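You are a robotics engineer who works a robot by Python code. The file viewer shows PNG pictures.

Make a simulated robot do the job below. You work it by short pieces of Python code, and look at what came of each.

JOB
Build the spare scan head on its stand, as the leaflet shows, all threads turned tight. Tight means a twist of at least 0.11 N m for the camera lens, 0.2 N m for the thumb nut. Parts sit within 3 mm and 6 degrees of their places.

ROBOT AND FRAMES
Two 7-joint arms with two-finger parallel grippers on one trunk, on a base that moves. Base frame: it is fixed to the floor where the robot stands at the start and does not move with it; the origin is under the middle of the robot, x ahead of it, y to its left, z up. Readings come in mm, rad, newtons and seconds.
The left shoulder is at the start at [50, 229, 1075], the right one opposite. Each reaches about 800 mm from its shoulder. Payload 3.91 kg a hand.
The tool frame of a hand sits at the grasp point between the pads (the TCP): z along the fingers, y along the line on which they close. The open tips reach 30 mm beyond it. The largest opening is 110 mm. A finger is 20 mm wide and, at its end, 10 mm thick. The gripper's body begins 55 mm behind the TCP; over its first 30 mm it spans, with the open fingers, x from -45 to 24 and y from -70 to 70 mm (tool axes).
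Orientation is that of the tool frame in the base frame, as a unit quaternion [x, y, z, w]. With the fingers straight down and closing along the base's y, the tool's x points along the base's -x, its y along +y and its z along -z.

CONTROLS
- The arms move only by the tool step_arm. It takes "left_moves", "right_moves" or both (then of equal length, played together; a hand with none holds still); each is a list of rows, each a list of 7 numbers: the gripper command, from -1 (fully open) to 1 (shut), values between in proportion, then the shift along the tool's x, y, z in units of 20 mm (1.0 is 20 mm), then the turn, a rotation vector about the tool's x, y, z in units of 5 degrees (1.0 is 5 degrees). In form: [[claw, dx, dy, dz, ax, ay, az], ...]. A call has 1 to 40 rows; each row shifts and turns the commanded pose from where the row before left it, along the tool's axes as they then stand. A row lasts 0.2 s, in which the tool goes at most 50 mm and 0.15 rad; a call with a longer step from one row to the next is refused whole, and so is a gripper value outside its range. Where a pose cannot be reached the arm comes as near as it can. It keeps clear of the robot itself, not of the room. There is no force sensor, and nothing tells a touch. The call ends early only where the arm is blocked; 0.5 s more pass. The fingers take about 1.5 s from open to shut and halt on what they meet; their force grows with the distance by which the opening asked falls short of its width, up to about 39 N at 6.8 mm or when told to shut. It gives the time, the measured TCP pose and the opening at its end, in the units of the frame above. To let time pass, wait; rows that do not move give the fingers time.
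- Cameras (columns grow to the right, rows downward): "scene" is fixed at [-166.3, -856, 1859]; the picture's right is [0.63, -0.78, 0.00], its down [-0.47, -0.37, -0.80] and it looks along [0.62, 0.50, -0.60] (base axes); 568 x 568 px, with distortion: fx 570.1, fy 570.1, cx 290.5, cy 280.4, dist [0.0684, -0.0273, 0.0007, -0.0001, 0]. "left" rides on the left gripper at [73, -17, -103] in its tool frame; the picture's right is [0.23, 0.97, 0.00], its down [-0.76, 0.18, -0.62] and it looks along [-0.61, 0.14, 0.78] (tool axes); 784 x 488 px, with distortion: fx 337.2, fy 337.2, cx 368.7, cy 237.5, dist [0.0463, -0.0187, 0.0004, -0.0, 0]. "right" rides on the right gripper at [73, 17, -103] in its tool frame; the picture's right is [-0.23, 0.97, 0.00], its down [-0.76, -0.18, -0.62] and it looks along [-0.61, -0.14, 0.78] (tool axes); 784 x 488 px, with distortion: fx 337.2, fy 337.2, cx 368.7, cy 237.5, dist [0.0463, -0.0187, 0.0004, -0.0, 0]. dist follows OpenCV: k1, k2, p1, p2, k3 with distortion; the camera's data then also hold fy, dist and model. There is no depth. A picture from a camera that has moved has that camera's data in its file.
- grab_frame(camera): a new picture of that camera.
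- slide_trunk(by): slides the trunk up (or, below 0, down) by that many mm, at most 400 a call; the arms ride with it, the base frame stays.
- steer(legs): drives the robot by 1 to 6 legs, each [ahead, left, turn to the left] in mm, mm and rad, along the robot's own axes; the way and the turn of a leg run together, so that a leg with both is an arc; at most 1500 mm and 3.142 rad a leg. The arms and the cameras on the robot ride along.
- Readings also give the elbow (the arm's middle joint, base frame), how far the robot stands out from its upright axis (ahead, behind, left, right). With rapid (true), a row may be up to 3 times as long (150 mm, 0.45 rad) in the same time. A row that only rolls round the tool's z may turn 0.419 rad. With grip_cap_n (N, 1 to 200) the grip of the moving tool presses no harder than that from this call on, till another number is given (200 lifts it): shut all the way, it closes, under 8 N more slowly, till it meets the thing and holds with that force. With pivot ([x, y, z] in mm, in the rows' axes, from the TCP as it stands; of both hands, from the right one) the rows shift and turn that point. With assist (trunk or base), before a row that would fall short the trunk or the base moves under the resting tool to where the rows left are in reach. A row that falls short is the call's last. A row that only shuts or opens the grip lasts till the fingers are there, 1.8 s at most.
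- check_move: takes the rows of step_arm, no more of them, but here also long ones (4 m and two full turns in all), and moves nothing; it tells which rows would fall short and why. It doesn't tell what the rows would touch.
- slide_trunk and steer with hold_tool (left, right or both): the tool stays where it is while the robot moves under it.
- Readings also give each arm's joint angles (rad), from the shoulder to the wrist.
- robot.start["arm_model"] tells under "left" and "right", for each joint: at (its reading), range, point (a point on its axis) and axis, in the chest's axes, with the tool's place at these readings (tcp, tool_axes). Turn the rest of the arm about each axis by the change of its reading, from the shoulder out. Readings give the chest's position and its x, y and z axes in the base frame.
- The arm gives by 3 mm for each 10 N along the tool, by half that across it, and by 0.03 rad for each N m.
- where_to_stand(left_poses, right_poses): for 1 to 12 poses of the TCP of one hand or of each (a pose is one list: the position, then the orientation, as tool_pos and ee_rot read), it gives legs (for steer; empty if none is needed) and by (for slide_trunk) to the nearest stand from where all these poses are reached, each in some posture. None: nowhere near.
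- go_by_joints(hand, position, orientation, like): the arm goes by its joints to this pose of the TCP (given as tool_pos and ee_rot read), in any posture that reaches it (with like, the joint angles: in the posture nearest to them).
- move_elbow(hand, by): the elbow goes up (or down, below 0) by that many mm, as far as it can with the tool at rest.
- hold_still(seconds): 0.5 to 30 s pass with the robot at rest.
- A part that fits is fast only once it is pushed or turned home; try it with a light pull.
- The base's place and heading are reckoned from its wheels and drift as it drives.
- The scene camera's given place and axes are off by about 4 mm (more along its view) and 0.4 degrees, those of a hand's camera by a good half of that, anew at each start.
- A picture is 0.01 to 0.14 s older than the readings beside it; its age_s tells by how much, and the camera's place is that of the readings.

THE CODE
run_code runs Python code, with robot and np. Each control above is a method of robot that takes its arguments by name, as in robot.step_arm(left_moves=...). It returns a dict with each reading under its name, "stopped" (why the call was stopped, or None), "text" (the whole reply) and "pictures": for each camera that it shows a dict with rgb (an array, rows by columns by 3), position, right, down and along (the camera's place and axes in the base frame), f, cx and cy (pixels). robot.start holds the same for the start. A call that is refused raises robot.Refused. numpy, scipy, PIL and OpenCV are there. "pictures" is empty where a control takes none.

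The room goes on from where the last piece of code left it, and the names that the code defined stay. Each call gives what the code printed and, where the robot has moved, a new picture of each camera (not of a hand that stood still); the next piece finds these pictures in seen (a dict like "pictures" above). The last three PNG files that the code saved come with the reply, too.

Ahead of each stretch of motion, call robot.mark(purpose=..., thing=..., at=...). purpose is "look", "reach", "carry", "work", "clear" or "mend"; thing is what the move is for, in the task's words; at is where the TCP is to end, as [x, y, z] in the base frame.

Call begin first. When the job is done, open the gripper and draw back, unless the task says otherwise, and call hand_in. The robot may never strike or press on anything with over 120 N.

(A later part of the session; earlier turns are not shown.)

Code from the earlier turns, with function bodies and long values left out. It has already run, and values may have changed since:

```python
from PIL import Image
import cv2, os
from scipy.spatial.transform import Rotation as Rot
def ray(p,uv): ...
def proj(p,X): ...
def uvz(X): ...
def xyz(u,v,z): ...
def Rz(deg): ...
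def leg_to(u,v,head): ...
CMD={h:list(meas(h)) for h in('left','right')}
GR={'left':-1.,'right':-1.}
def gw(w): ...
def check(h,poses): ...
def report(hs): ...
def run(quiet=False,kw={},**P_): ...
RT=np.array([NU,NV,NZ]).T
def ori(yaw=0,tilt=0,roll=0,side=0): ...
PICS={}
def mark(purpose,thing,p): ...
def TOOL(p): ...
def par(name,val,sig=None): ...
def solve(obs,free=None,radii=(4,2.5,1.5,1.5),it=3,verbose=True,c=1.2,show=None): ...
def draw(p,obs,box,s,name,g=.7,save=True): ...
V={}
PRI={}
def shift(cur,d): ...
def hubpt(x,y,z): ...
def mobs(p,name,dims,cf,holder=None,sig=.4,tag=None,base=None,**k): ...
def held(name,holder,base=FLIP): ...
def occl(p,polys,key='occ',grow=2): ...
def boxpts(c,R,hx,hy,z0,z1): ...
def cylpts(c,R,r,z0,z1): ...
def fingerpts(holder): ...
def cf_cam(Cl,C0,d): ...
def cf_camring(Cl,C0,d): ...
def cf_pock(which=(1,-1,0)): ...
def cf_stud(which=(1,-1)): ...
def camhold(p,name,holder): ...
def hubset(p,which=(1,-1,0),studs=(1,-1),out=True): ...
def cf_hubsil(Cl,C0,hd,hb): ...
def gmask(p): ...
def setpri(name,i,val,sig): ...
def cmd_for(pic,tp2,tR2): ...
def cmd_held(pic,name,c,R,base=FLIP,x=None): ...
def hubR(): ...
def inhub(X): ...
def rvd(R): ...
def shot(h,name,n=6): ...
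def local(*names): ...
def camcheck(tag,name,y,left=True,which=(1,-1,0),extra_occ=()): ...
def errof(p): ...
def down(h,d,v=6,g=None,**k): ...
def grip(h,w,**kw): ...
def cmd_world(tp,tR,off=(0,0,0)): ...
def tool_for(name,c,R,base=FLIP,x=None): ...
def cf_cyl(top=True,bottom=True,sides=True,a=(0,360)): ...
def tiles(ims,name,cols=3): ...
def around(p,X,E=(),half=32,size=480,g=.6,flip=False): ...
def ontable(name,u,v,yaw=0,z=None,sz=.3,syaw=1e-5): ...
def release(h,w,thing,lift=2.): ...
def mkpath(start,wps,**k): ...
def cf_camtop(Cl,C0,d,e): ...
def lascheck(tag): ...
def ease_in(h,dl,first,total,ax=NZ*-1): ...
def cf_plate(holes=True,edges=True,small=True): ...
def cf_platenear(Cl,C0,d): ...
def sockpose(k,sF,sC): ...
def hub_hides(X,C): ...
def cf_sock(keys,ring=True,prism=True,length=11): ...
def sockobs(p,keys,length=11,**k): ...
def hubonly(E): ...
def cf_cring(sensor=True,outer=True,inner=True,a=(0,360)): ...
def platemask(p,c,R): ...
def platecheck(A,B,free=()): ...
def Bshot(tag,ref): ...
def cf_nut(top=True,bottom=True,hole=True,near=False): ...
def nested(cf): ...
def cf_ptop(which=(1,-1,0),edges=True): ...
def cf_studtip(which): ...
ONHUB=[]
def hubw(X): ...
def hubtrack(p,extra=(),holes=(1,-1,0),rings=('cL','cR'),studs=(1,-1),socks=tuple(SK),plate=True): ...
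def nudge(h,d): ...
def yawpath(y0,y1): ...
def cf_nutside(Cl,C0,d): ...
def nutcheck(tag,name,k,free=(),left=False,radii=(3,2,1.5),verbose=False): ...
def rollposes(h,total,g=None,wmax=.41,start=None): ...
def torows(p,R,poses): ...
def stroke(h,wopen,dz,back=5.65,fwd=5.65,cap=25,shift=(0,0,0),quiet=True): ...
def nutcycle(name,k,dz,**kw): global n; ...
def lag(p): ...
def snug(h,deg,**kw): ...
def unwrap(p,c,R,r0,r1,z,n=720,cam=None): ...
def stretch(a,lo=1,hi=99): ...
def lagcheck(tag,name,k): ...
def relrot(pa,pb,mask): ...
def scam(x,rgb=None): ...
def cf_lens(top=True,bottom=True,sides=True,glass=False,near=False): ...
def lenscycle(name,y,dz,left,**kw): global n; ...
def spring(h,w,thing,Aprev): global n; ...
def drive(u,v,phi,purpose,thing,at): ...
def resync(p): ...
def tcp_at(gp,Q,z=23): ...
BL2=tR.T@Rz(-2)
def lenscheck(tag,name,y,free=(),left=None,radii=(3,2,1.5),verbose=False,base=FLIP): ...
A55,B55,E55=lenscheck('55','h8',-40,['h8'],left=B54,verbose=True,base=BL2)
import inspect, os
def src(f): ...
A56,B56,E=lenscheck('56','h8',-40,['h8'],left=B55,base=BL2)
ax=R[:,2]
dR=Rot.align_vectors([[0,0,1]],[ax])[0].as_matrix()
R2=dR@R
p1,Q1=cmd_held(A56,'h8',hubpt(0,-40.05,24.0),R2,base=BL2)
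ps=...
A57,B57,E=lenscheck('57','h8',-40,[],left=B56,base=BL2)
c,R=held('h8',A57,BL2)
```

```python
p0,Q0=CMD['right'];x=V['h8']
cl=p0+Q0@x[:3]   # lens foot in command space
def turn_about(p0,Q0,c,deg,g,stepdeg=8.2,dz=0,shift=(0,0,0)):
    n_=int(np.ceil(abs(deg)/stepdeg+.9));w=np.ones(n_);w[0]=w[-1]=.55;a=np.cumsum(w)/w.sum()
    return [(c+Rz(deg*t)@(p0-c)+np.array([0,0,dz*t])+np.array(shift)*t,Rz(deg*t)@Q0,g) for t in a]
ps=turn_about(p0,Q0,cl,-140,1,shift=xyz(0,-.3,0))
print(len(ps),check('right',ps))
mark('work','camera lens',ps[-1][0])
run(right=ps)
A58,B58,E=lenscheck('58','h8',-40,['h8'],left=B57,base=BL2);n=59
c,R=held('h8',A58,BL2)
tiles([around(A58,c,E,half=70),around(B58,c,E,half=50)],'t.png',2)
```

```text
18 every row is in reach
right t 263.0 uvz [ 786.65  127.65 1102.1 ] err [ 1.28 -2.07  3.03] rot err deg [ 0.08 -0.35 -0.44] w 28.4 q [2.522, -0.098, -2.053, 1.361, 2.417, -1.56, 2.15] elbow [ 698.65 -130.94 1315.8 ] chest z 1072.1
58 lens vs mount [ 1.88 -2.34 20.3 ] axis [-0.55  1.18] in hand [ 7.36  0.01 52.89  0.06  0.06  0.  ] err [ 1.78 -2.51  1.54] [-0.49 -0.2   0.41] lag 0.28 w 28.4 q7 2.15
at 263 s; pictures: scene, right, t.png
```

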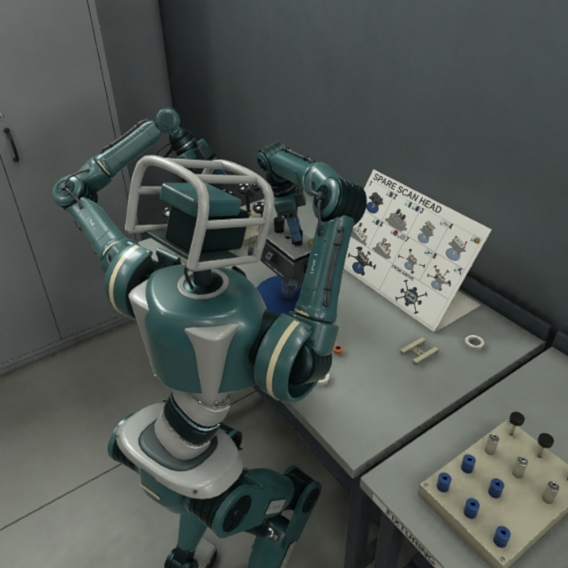

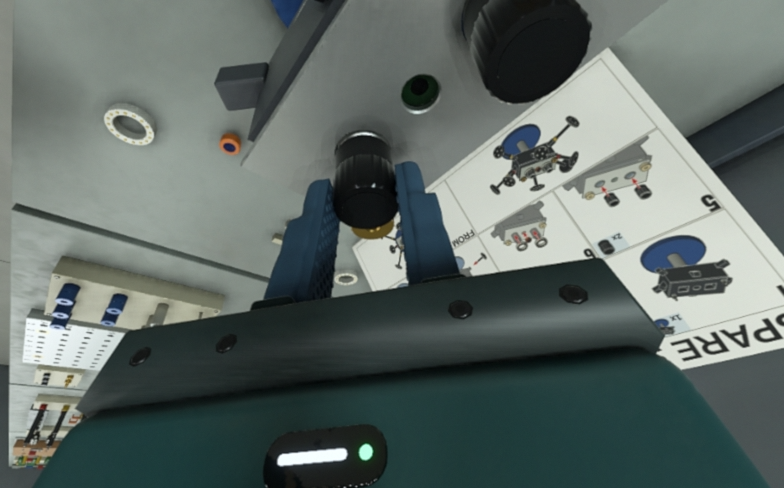

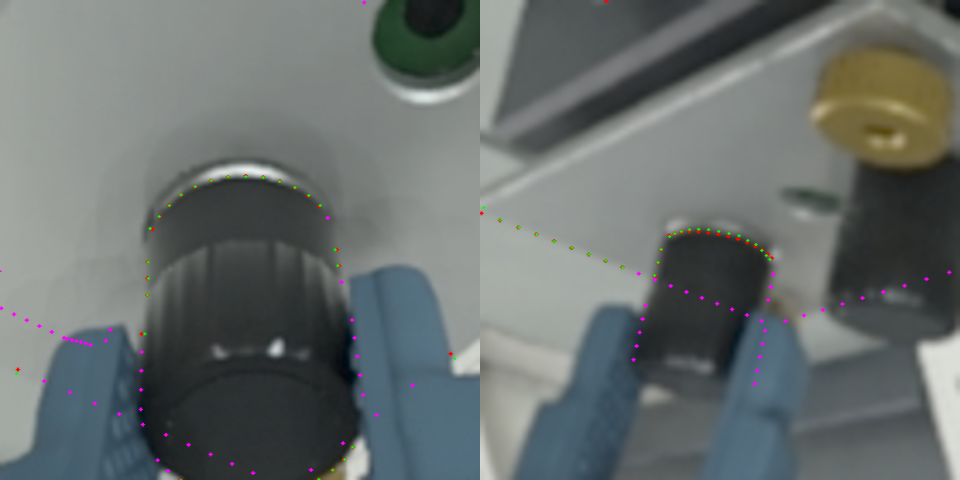

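```python
c0=hubpt(0,-40,30)
a=around(B57,c0,(),half=60,size=600);b=around(B58,c0,(),half=60,size=600)
d=np.dstack([a[...,1],b[...,1],b[...,1]])
tiles([a,b,d],'t.png',3)
print(V['d_B57'],V['d_B58'],V['d_A57'],V['d_A58'])
print(errof(B57),errof(B58))
draw(A58,E,(150,0,650,300),2.4,'t2.png')
```

```text
[-0.33  0.6  -0.86 -0.03  0.05 -0.06] [-0.08  0.06 -0.3  -0.07  0.02 -0.03] [-0.16  0.17 -0.07 -0.01  0.   -0.01] [ 0.7  -1.07 -1.58 -0.12 -0.06  0.13]
(array([ 0.02, -0.17,  0.2 ]), array([ 0.01, -0.01, -0.05])) (array([ 0.15, -0.65,  0.38]), array([ 0.03,  0.  , -0.03]))
at 263 s; pictures: t.png, t2.png
```

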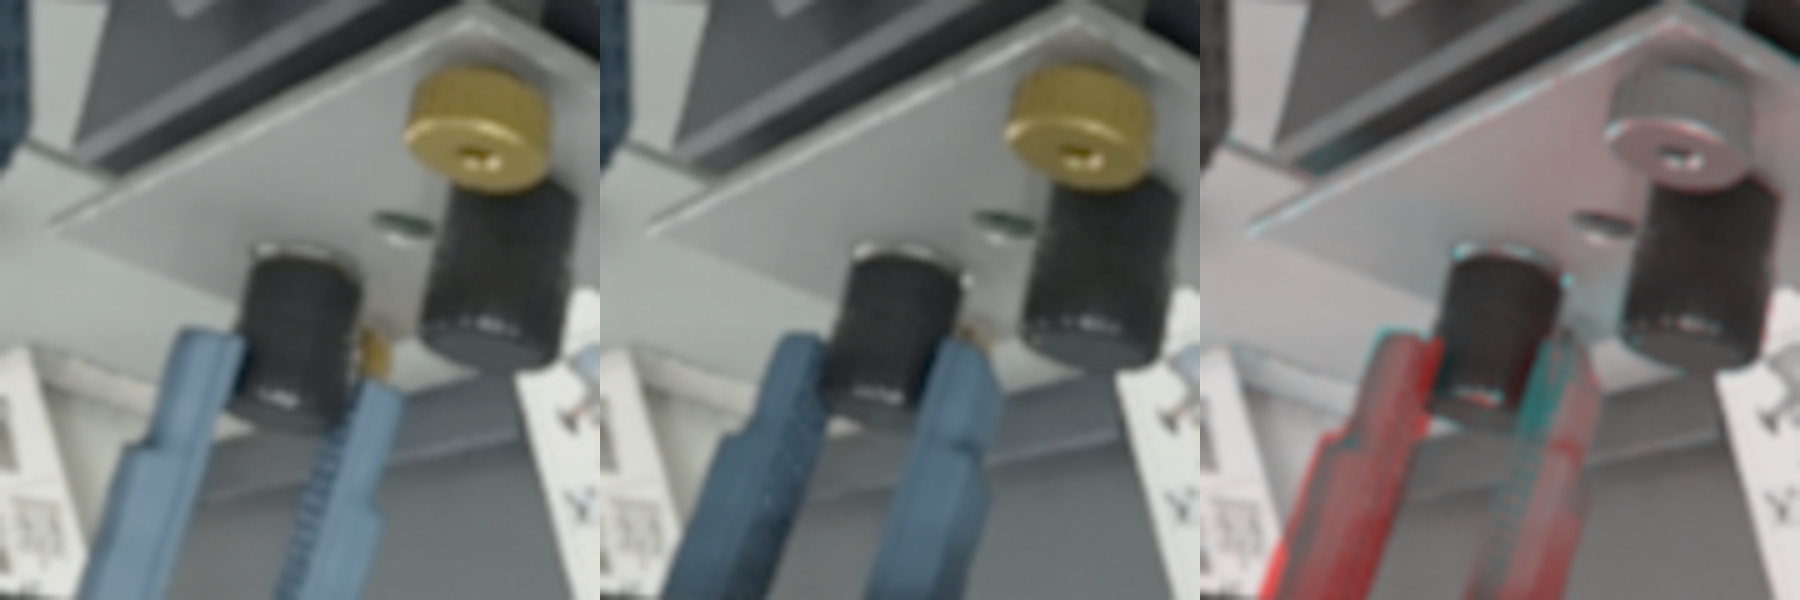

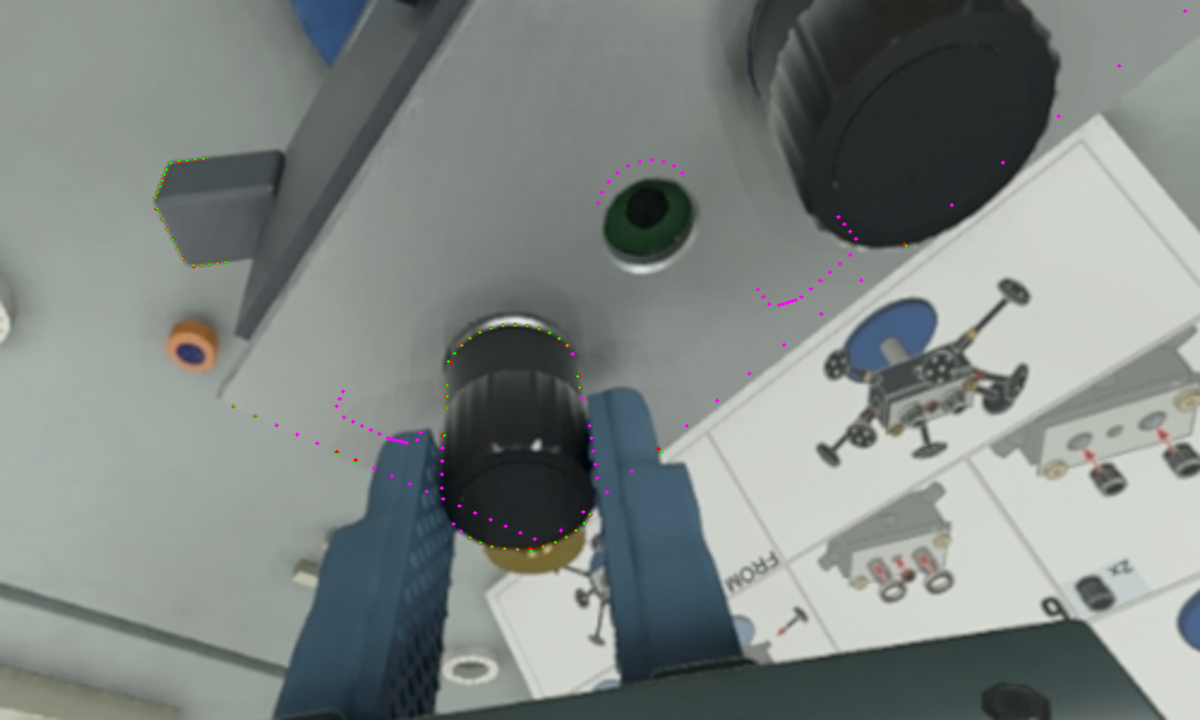

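```python
V['d_A58'][:]=0
c,R=held('h8',A58,BL2);N=[cylpts(c,R,14.5,0,37.5)]
E=hubtrack(A58,N,studs=(),rings=(),holes=(0,),socks=())
for o in E: o.assoc(6)
draw(A58,E+sockobs(A58,['NR']) if False else E,(150,0,650,300),2.4,'t.png')
PRI['d_A58']=(np.zeros(6),np.array([1.5,1.5,1.5,.2,.2,.2]))
E=hubtrack(A58,N,studs=(),rings=(),holes=(0,),socks=('NR',))
solve(E,free=['d_A58'],radii=(9,6,3,2,1.5))
print(V['d_A58'],errof(A58));c,R=held('h8',A58,BL2);print(inhub(c)-[0,-40,0],np.degrees(R[:2,2]))
draw(A58,E,(150,0,650,300),2.4,'t2.png')
print(A58['est'],[rvd(x@A58['estR'][3].T) for x in A58['estR']])
```

```text
d_A58 [-1.38  0.69 -2.38 -0.68 -0.48  1.19] +- [0.2  0.14 0.22 0.12 0.12 0.13]
A58/plate n24 0.65; A58/sock n22 0.15
[-1.38  0.69 -2.38 -0.68 -0.48  1.19] (array([-0.3 , -0.74,  0.74]), array([-1.05, -0.62,  1.48]))
[ 0.3  -0.98 19.58] [-1.    1.73]
[[ 786.65  127.65 1102.1 ]
 [ 786.8   129.46 1101.53]
 [ 785.71  127.15 1103.26]
 [ 785.37  129.72 1099.07]] [array([-0.37, -0.14,  0.4 ]), array([-0.38, -0.18,  0.33]), array([-0.34, -0.11,  0.12]), array([0., 0., 0.])]
at 263 s; pictures: t.png, t2.png
```

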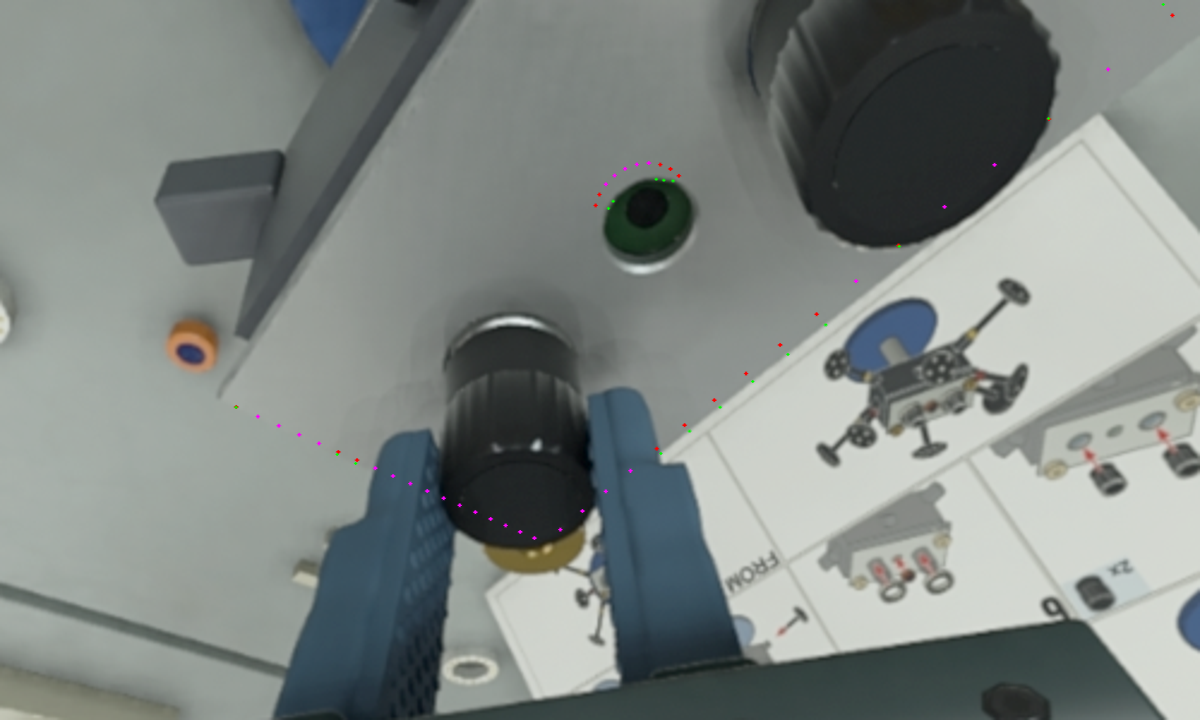

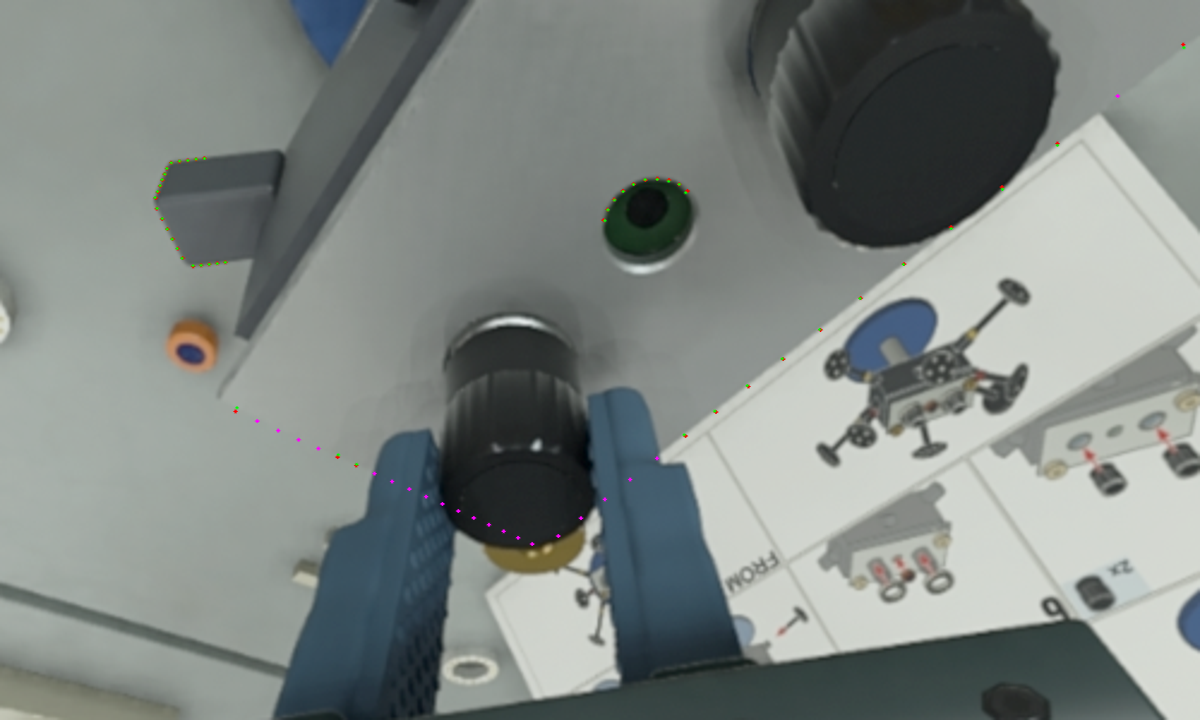

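```python
A59=shot('right','A59');B59=Bshot('59',B57);n=60
print(A59['est'],[rvd(x@A59['estR'][3].T) for x in A59['estR']])
g=lambda p:cv2.cvtColor(p['rgb'].astype(np.uint8),cv2.COLOR_RGB2GRAY)
d=np.dstack([g(A58),g(A59),g(A59)])[0:300,150:650]
Image.fromarray(cv2.resize(d,None,fx=2.4,fy=2.4,interpolation=cv2.INTER_CUBIC)).save('t.png')
d=np.dstack([g(B55),g(B59),g(B59)])
Image.fromarray(cv2.resize(d,None,fx=2,fy=2,interpolation=cv2.INTER_CUBIC)).save('t2.png')
print(V['he_right'],V['st2'],V['hub'])
```

```text
[[ 786.65  127.65 1102.1 ]
 [ 786.8   129.46 1101.53]
 [ 785.71  127.15 1103.26]
 [ 785.37  129.72 1099.07]] [array([-0.37, -0.14,  0.4 ]), array([-0.38, -0.18,  0.33]), array([-0.34, -0.11,  0.12]), array([0., 0., 0.])]
[ 5.52  2.26 -3.74  0.02 -0.08 -0.18] [-0.25 -0.69 -0.01] [ 789.4   163.98 1027.37    0.01    0.03    0.72]
at 263 s; pictures: t.png, t2.png
```

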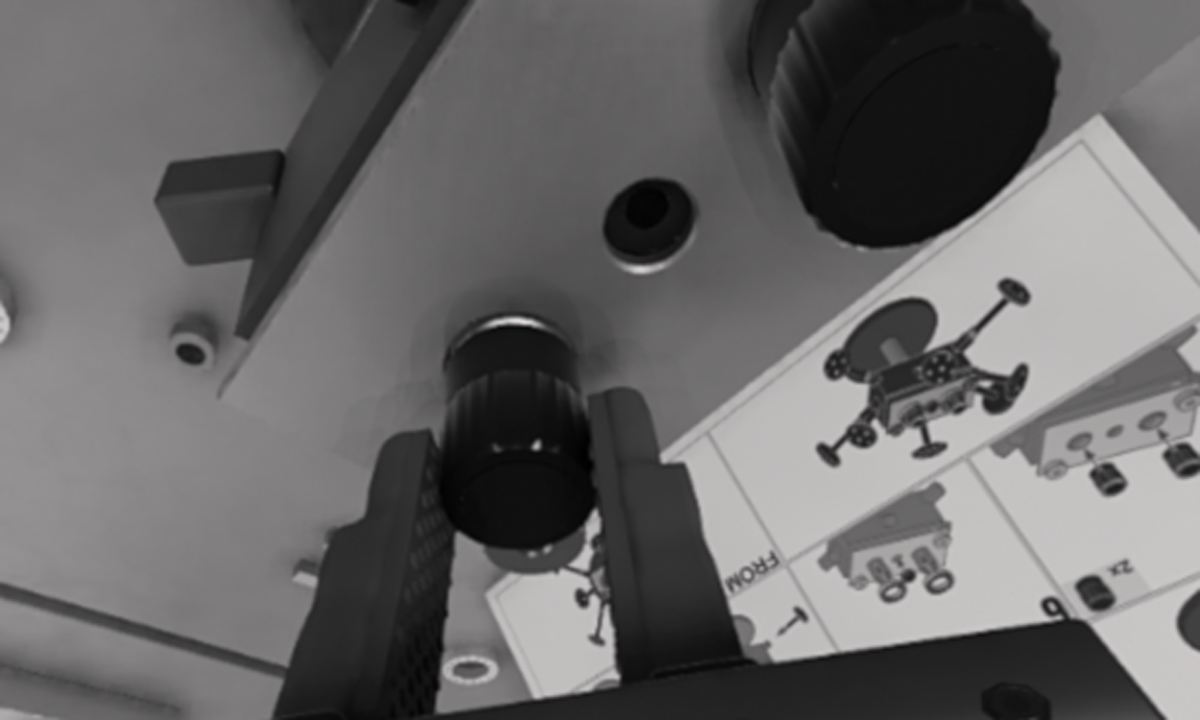

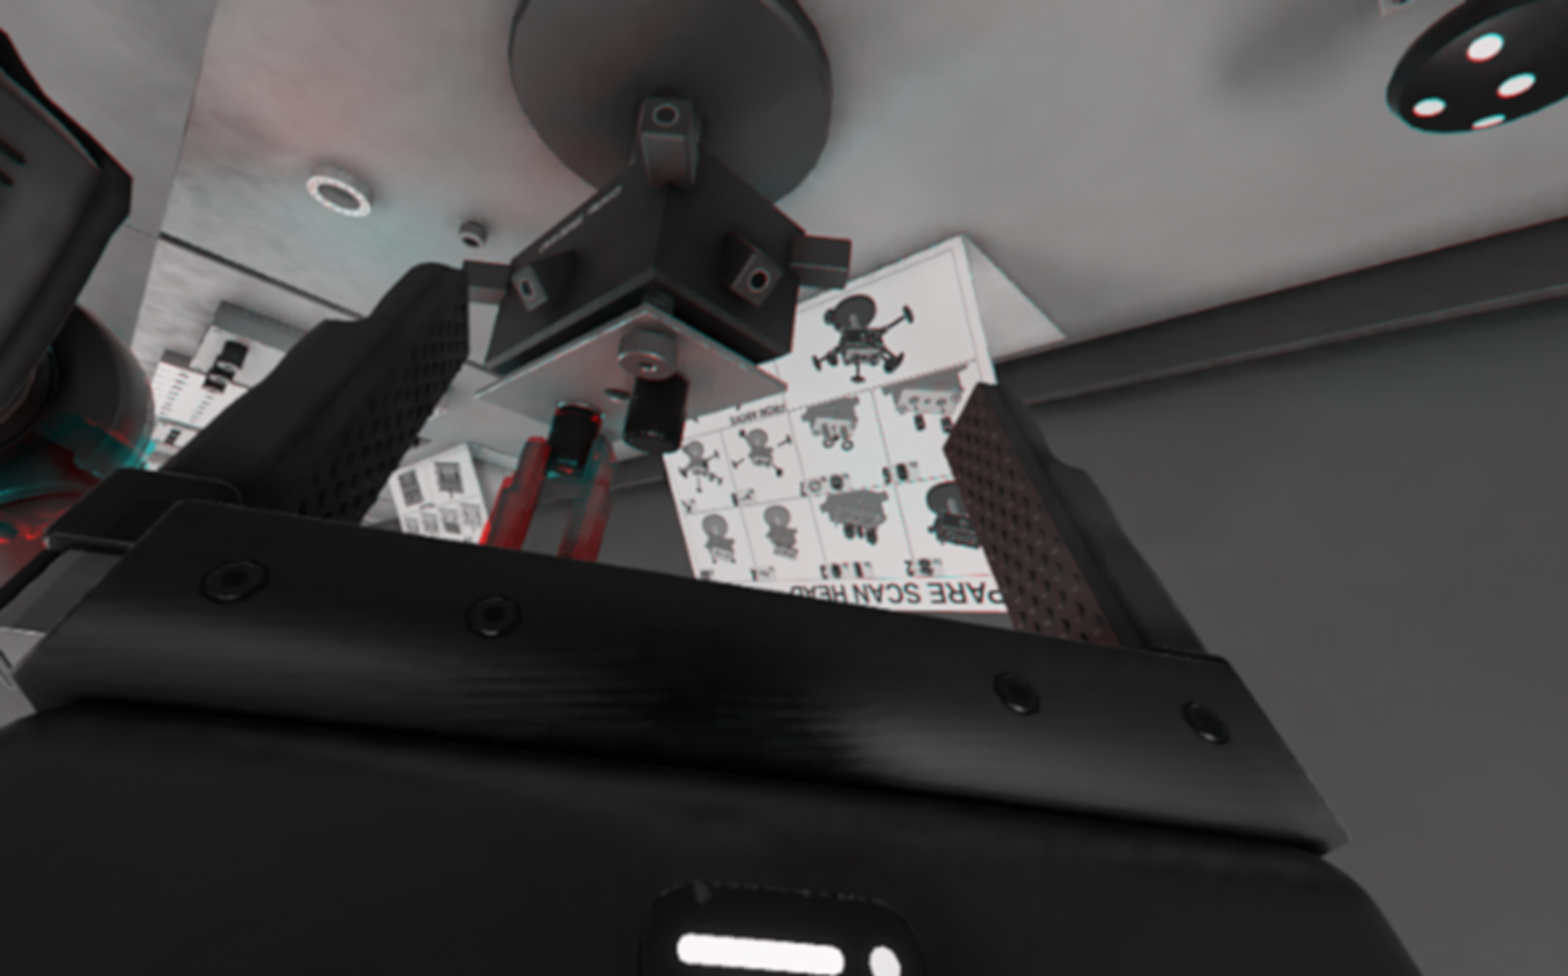

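```python
p0,Q0=CMD['right'];go=gw(37.5)
Qv=ori(-40);print(rvd(Q0@Qv.T))
pv,_=cmd_world(hubpt(0,-40,72.5),RT.T@Qv,off=(.3,-.8,-.4))
ps=[(p0+[0,0,2],Q0,go)]
from scipy.spatial.transform import Slerp
sl=Slerp([0,1],Rot.from_matrix([Q0,Qv]))
for t in(.5,1): ps.append((ps[0][0]*(1-t)+pv*t,sl(t).as_matrix(),go))
ps+=rollposes('right',-4.85,go,start=(pv,Qv));ps+=[ps[-1]]
print(uvz(p0),uvz(pv),len(ps),check('right',ps))
```

```text
[-12.5   -8.07   0.03]
[ 785.37  129.72 1099.07] [ 789.9   125.47 1100.26] 17 every row is in reach
at 263 s; pictures: scene
```

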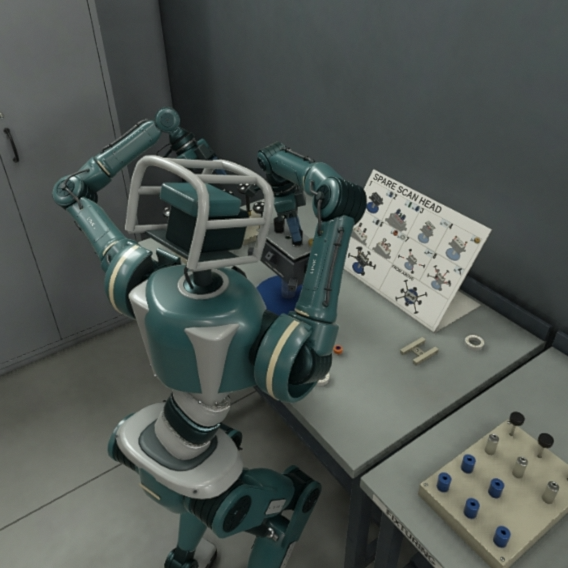

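```python
ps=[(p0,Q0,go)]+ps[1:]
mark('work','camera lens',pv)
run(right=ps)
par('h9',[0,0,51.5,0,0,0],[3,3,3,.3,.3,1e-5])
A60,B60,E=lenscheck('60','h9',-40,['h9'],left=B59,radii=(6,4,2,1.5));n=61
c,R=held('h9',A60)
tiles([around(A60,c,E,half=70),around(B60,c,E,half=50)],'t.png',2)
```

```text
right t 266.8 uvz [ 790.59  124.7  1100.7 ] err [ 0.69 -0.77  0.44] rot err deg [-0.07 -0.15 -0.17] w 37.4 q [2.007, 0.113, -1.414, 1.396, 1.977, -1.834, -2.452] elbow [ 810.57 -161.05 1203.6 ] chest z 1070.4
60 lens vs mount [ 0.63  0.1  21.1 ] axis [-0.62 -0.11] in hand [ 1.32  1.08 49.4  -0.26  0.75  0.  ] err [-0.72 -0.9  -2.4 ] [-0.38 -0.01 -0.21] lag 0.16 w 37.4 q7 -2.452
at 267 s; pictures: scene, right, t.png
```

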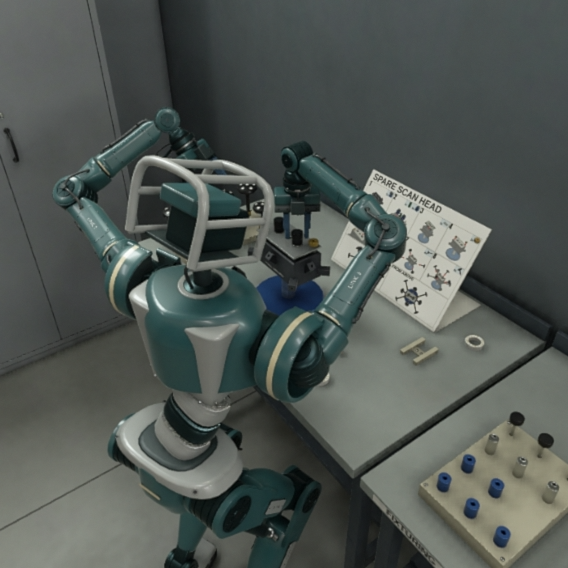

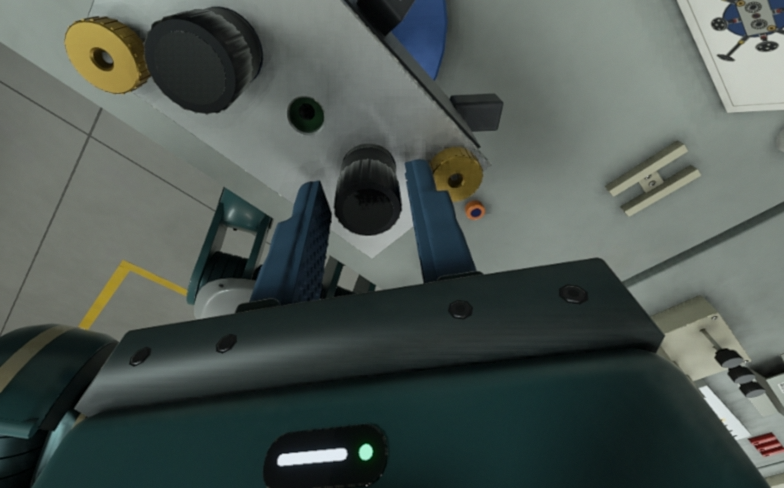

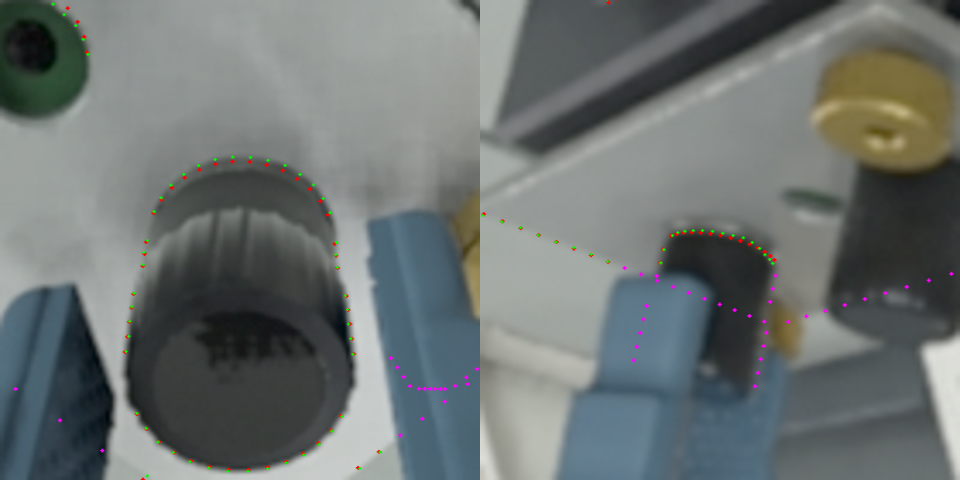

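```python
def centring(A,B,name,z0=21.5):
    PRI['d_'+A['name']]=(np.zeros(6),np.array([1.,1.,1.,.2,.2,.6]));V['d_'+A['name']][:]=0
    par('lensR',[0,-40.05,z0,0,0,0],[.15,.15,.7,.2,.2,1e-5])
    N=[hubw(cylpts(np.array([0,-40,z0]),np.eye(3),14.5,0,37.5))]
    E=hubtrack(A,N,studs=(),rings=(),holes=(0,))+[mobs(A,'hub',['lensR','lensd'],nested(cf_lens(bottom=False)),tag='lens')]
    solve(E,free=['d_'+A['name'],'lensR'],radii=(6,4,2,1.5))
    tp,tR=TOOL(A);print('tcp in hub',inhub(tp),'err',*errof(A),'lens in tool',tR.T@(hubw(V['lensR'][:3])-tp),'grip pt',inhub(tp+tR[:,2]*23));return E
E=centring(A60,B60,'h9')
draw(A60,E,(150,0,650,300),2.4,'t2.png')
```

```text
d_A60 [ 0.21  0.19  0.09  0.06  0.09 -1.37] +- [0.13 0.11 0.19 0.1  0.08 0.09]
lensR [  0.1  -39.98  21.8   -0.06   0.08   0.  ] +- [0.12 0.12 0.26 0.18 0.19 0.  ]
A60/plate n31 0.26; A60/sock n31 0.22; A60/sring n0 0.00; A60/lens n24 0.36
tcp in hub [  0.03 -39.01  72.99] err [0.32 0.19 0.09] [-0.07  0.09 -1.21] lens in tool [-0.67  0.61 51.19] grip pt [  0.   -39.04  49.99]
at 267 s; pictures: t2.png
```

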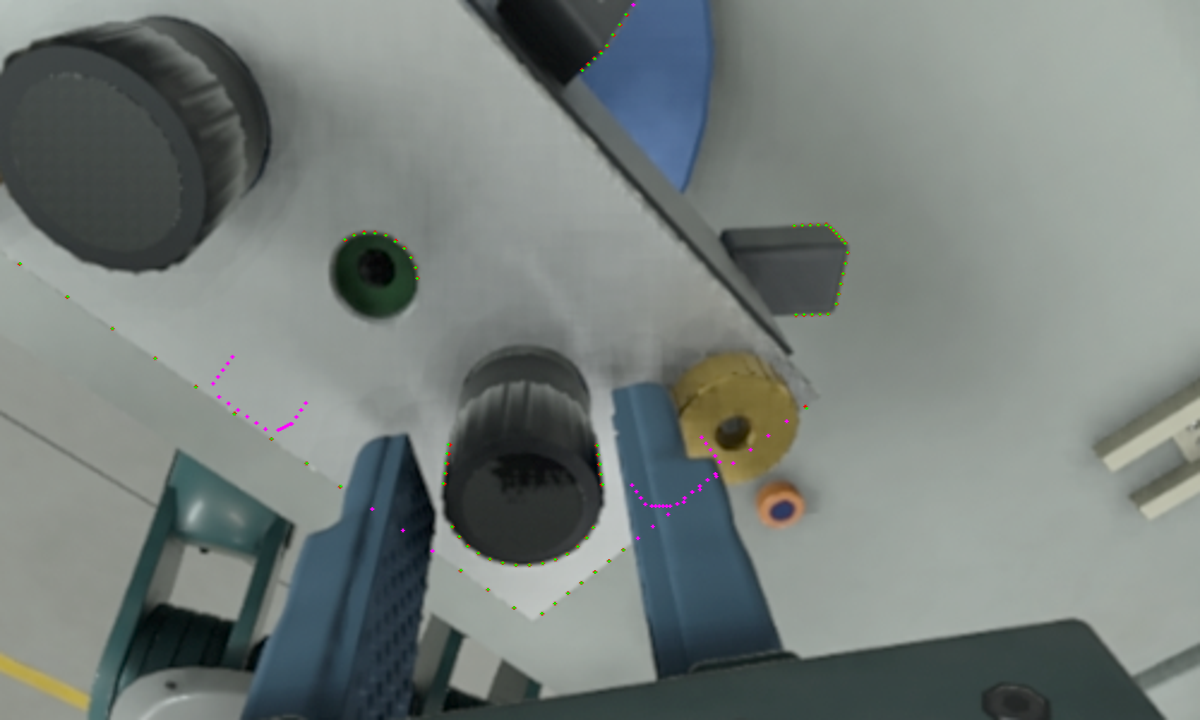

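```python
p,R=CMD['right'];p=p+xyz(0,-1.0,0);go=GR['right']
R1=R@Rot.from_rotvec([0,0,-.13]).as_matrix();R2=R@Rot.from_rotvec([0,0,-.42]).as_matrix()
ps=[(p,R1,go),(p,R2,go),(p,R2,1),(p-[0,0,1.6],R2,1)]
ps+=rollposes('right',5.75,1,start=(p-[0,0,1.6],R2));ps+=[ps[-1]]
mark('work','camera lens',ps[-1][0])
run(right=ps,kw={'grip_cap_n':27})
par('h9',[0,0,51.2,0,0,0],[1,1,1,.3,.3,1e-5])
A61,B61,E=lenscheck('61','h9',-40,['h9'],left=B60,radii=(4,2,1.5));n=62
c,R=held('h9',A61)
tiles([around(A61,c,E,half=70),around(B61,c,E,half=50)],'t.png',2)
```

```text
right t 271.7 uvz [ 790.2   124.59 1100.6 ] err [0.31 0.12 1.94] rot err deg [ 0.09 -0.08  0.17] w 29.0 q [2.468, 0.042, -2.042, 1.405, 2.529, -1.45, 2.585] elbow [ 727.17 -170.63 1309.8 ] chest z 1072.8
Traceback (most recent call last):
  File "code97", line 8, in <module>
    A61,B61,E=lenscheck('61','h9',-40,['h9'],left=B60,radii=(4,2,1.5));n=62
              ~~~~~~~~~^^^^^^^^^^^^^^^^^^^^^^^^^^^^^^^^^^^^^^^^^^^^^^^
  File "code84", line 20, in lenscheck
    E=hubtrack(A,N,studs=(),rings=(),holes=(0,))+[mobs(A,name,['lensd'],cf_lens(),A,base=base)]
      ~~~~~~~~^^^^^^^^^^^^^^^^^^^^^^^^^^^^^^^^^^
  File "code14", line 9, in mkcam
    d={k:R1[k] for k in('f','fy','cx','cy','dist')}; d['position']=pos; d['right'],d['down'],d['along']=M.T; return d
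         ~~^^^
IndexError: only integers, slices (`:`), ellipsis (`...`), numpy.newaxis (`None`) and integer or boolean arrays are valid indices
at 272 s; pictures: scene, right
```

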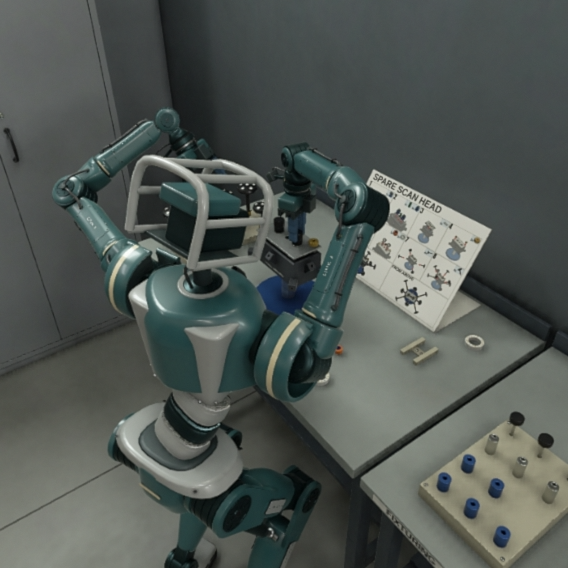

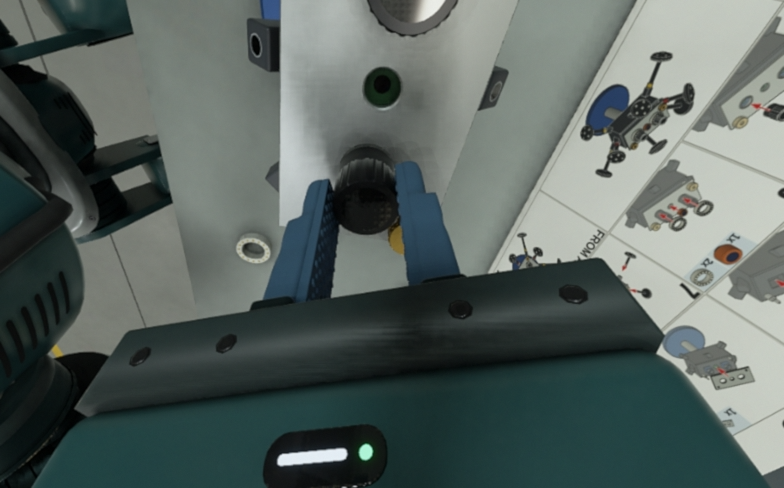

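```python
R1=PICS['R1'];R2=PICS.get('R2')
_KK={k:R1[k] for k in('f','fy','cx','cy','dist')}
def mkcam(pos,M):
    d=dict(_KK); d['position']=pos; d['right'],d['down'],d['along']=M.T; return d
def lenslevel(tag,z0,left):
    A=shot('right','A'+tag);B=Bshot(tag,left)
    PRI['d_'+A['name']]=(np.zeros(6),np.array([1.,1.,1.,.2,.2,.6]))
    par('lensR',[0,-40.05,z0,0,0,0],[.15,.15,1.5,.2,.2,1e-5])
    N=[hubw(cylpts(np.array([0,-40,z0]),np.eye(3),14.5,0,37.5))]
    E=hubtrack(A,N,studs=(),rings=(),holes=(0,))+[mobs(A,'hub',['lensR','lensd'],nested(cf_lens(bottom=False)),tag='lens')]
    E+=hubtrack(B,N+fingerpts(A),holes=(),rings=(),studs=())+[mobs(B,'hub',['lensR','lensd'],nested(cf_lens(top=False)),tag='lens',occ=occl(B,fingerpts(A)+[hubw(x) for x in ONHUB],key=None))]
    solve(E,free=['d_'+A['name'],'d_'+B['name'],'lensR'],radii=(6,4,2,1.5),verbose=False)
    tp,tR=TOOL(A);print(tag,'lens',V['lensR'][:3],'tcp in hub',inhub(tp),'err',*errof(A),'lag %.2f'%lag(A),'w',A['w'],'q7',A['q'][6])
    c=hubw(V['lensR'][:3]);tiles([around(A,c,E,half=70),around(B,c,E,half=50)],'t.png',2);return A,B,E
A61,B61,E=lenslevel('61',21.2,B60);n=62
```

```text
61 lens [ -0.13 -40.02  20.42] tcp in hub [ -0.53 -39.34  72.36] err [-0.24  0.85  1.06] [-0.02 -0.07  1.  ] lag -0.24 w 29.0 q7 2.585
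at 272 s; pictures: t.png
```

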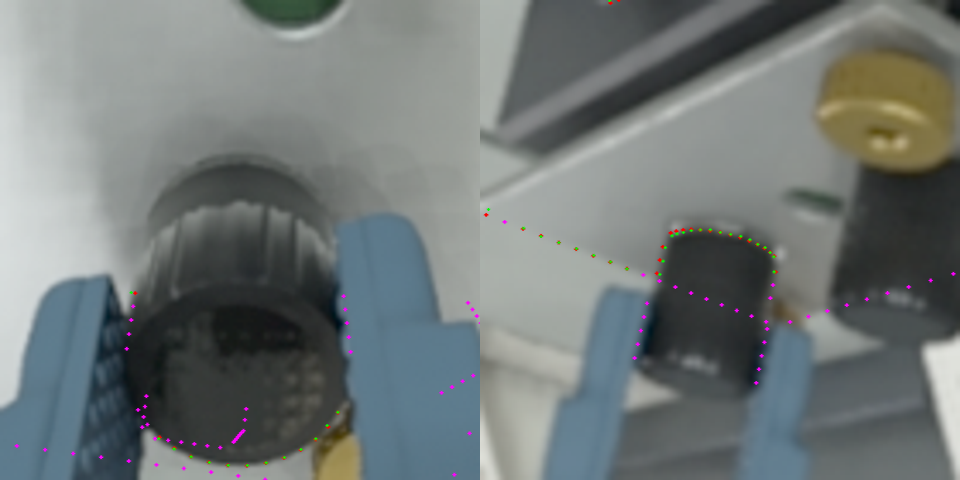

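```python
stroke('right',37,0,back=5.7,fwd=5.8,cap=27,shift=(0,-.3,0))
A62,B62,E=lenslevel('62',20,B61);n=63
```

```text
62 lens [ -0.08 -40.01  19.86] tcp in hub [ -0.3  -39.75  70.46] err [-0.    0.75 -0.84] [ 0.14 -0.09 -0.16] lag -0.17 w 28.5 q7 2.684
at 280 s; pictures: scene, right, t.png
```

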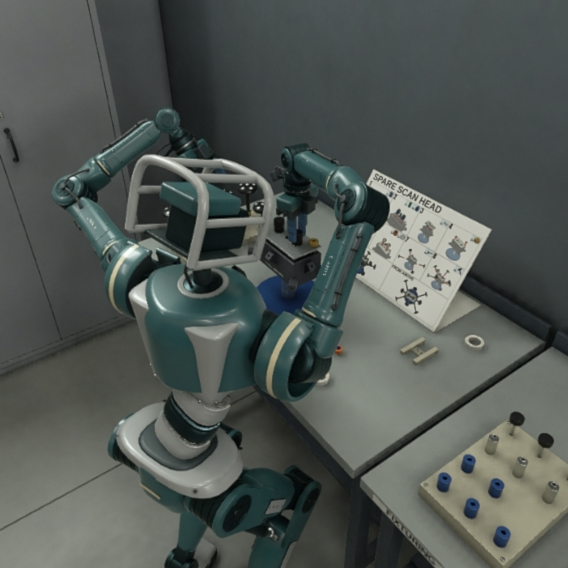

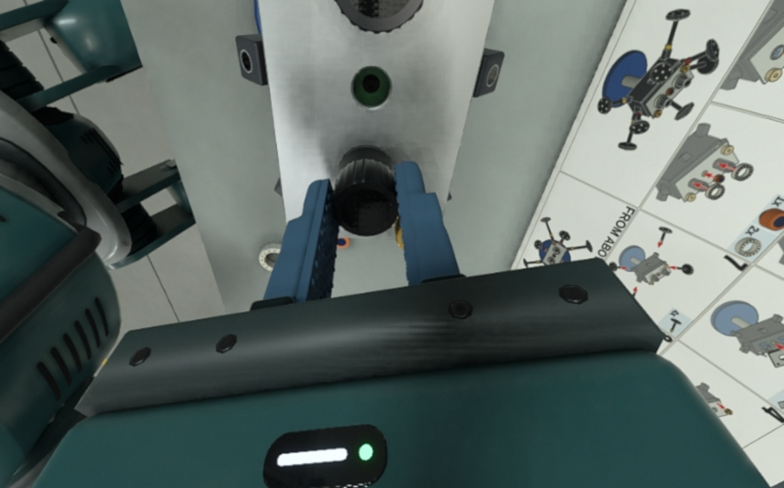

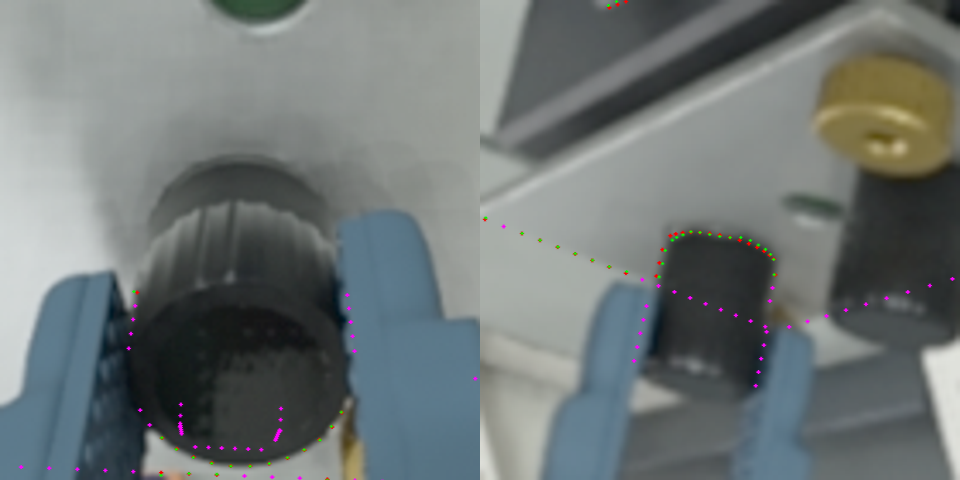

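```python
stroke('right',37,0.5,back=5.8,fwd=5.8,cap=27)
A63,B63,E=lenslevel('63',19.3,B62);n=64
```

```text
63 lens [ -0.09 -40.01  19.48] tcp in hub [ -0.34 -39.64  72.82] err [-0.04  0.85  1.02] [ 0.23 -0.08  0.54] lag 0.58 w 28.9 q7 2.667
at 290 s; pictures: scene, t.png
```

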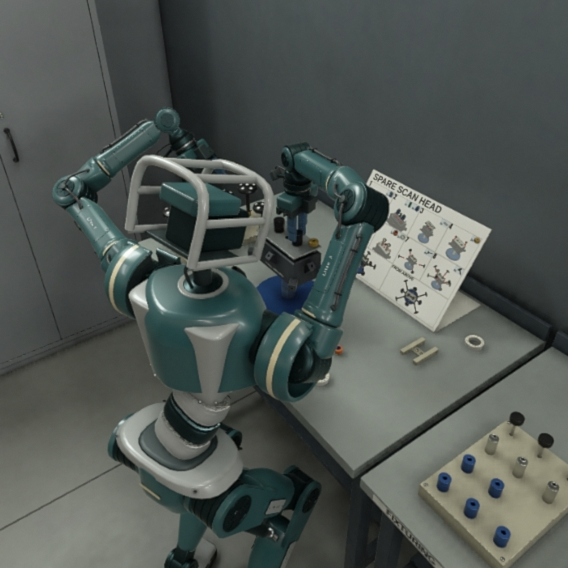

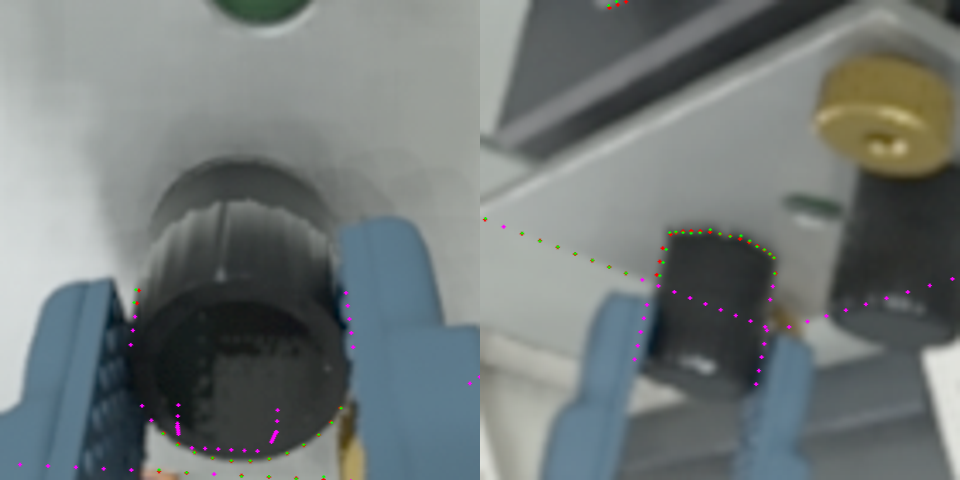

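```python
A64=spring('right',46,'camera lens',A63)
ONHUB.append(cylpts(np.array([0,-40,19.2]),np.eye(3),14.5,0,37.5))
print(len(ONHUB),n)
Image.fromarray(cv2.resize(A64['rgb'].astype(np.uint8),None,fx=2,fy=2,interpolation=cv2.INTER_CUBIC)).save('t.png')
```

```text
lag before 0.58 after 0.08 turn on release (array([0.03, 0.06, 0.48]), 199, np.float64(0.21585188592568094))
4 65
at 290 s; pictures: scene, right, t.png
```

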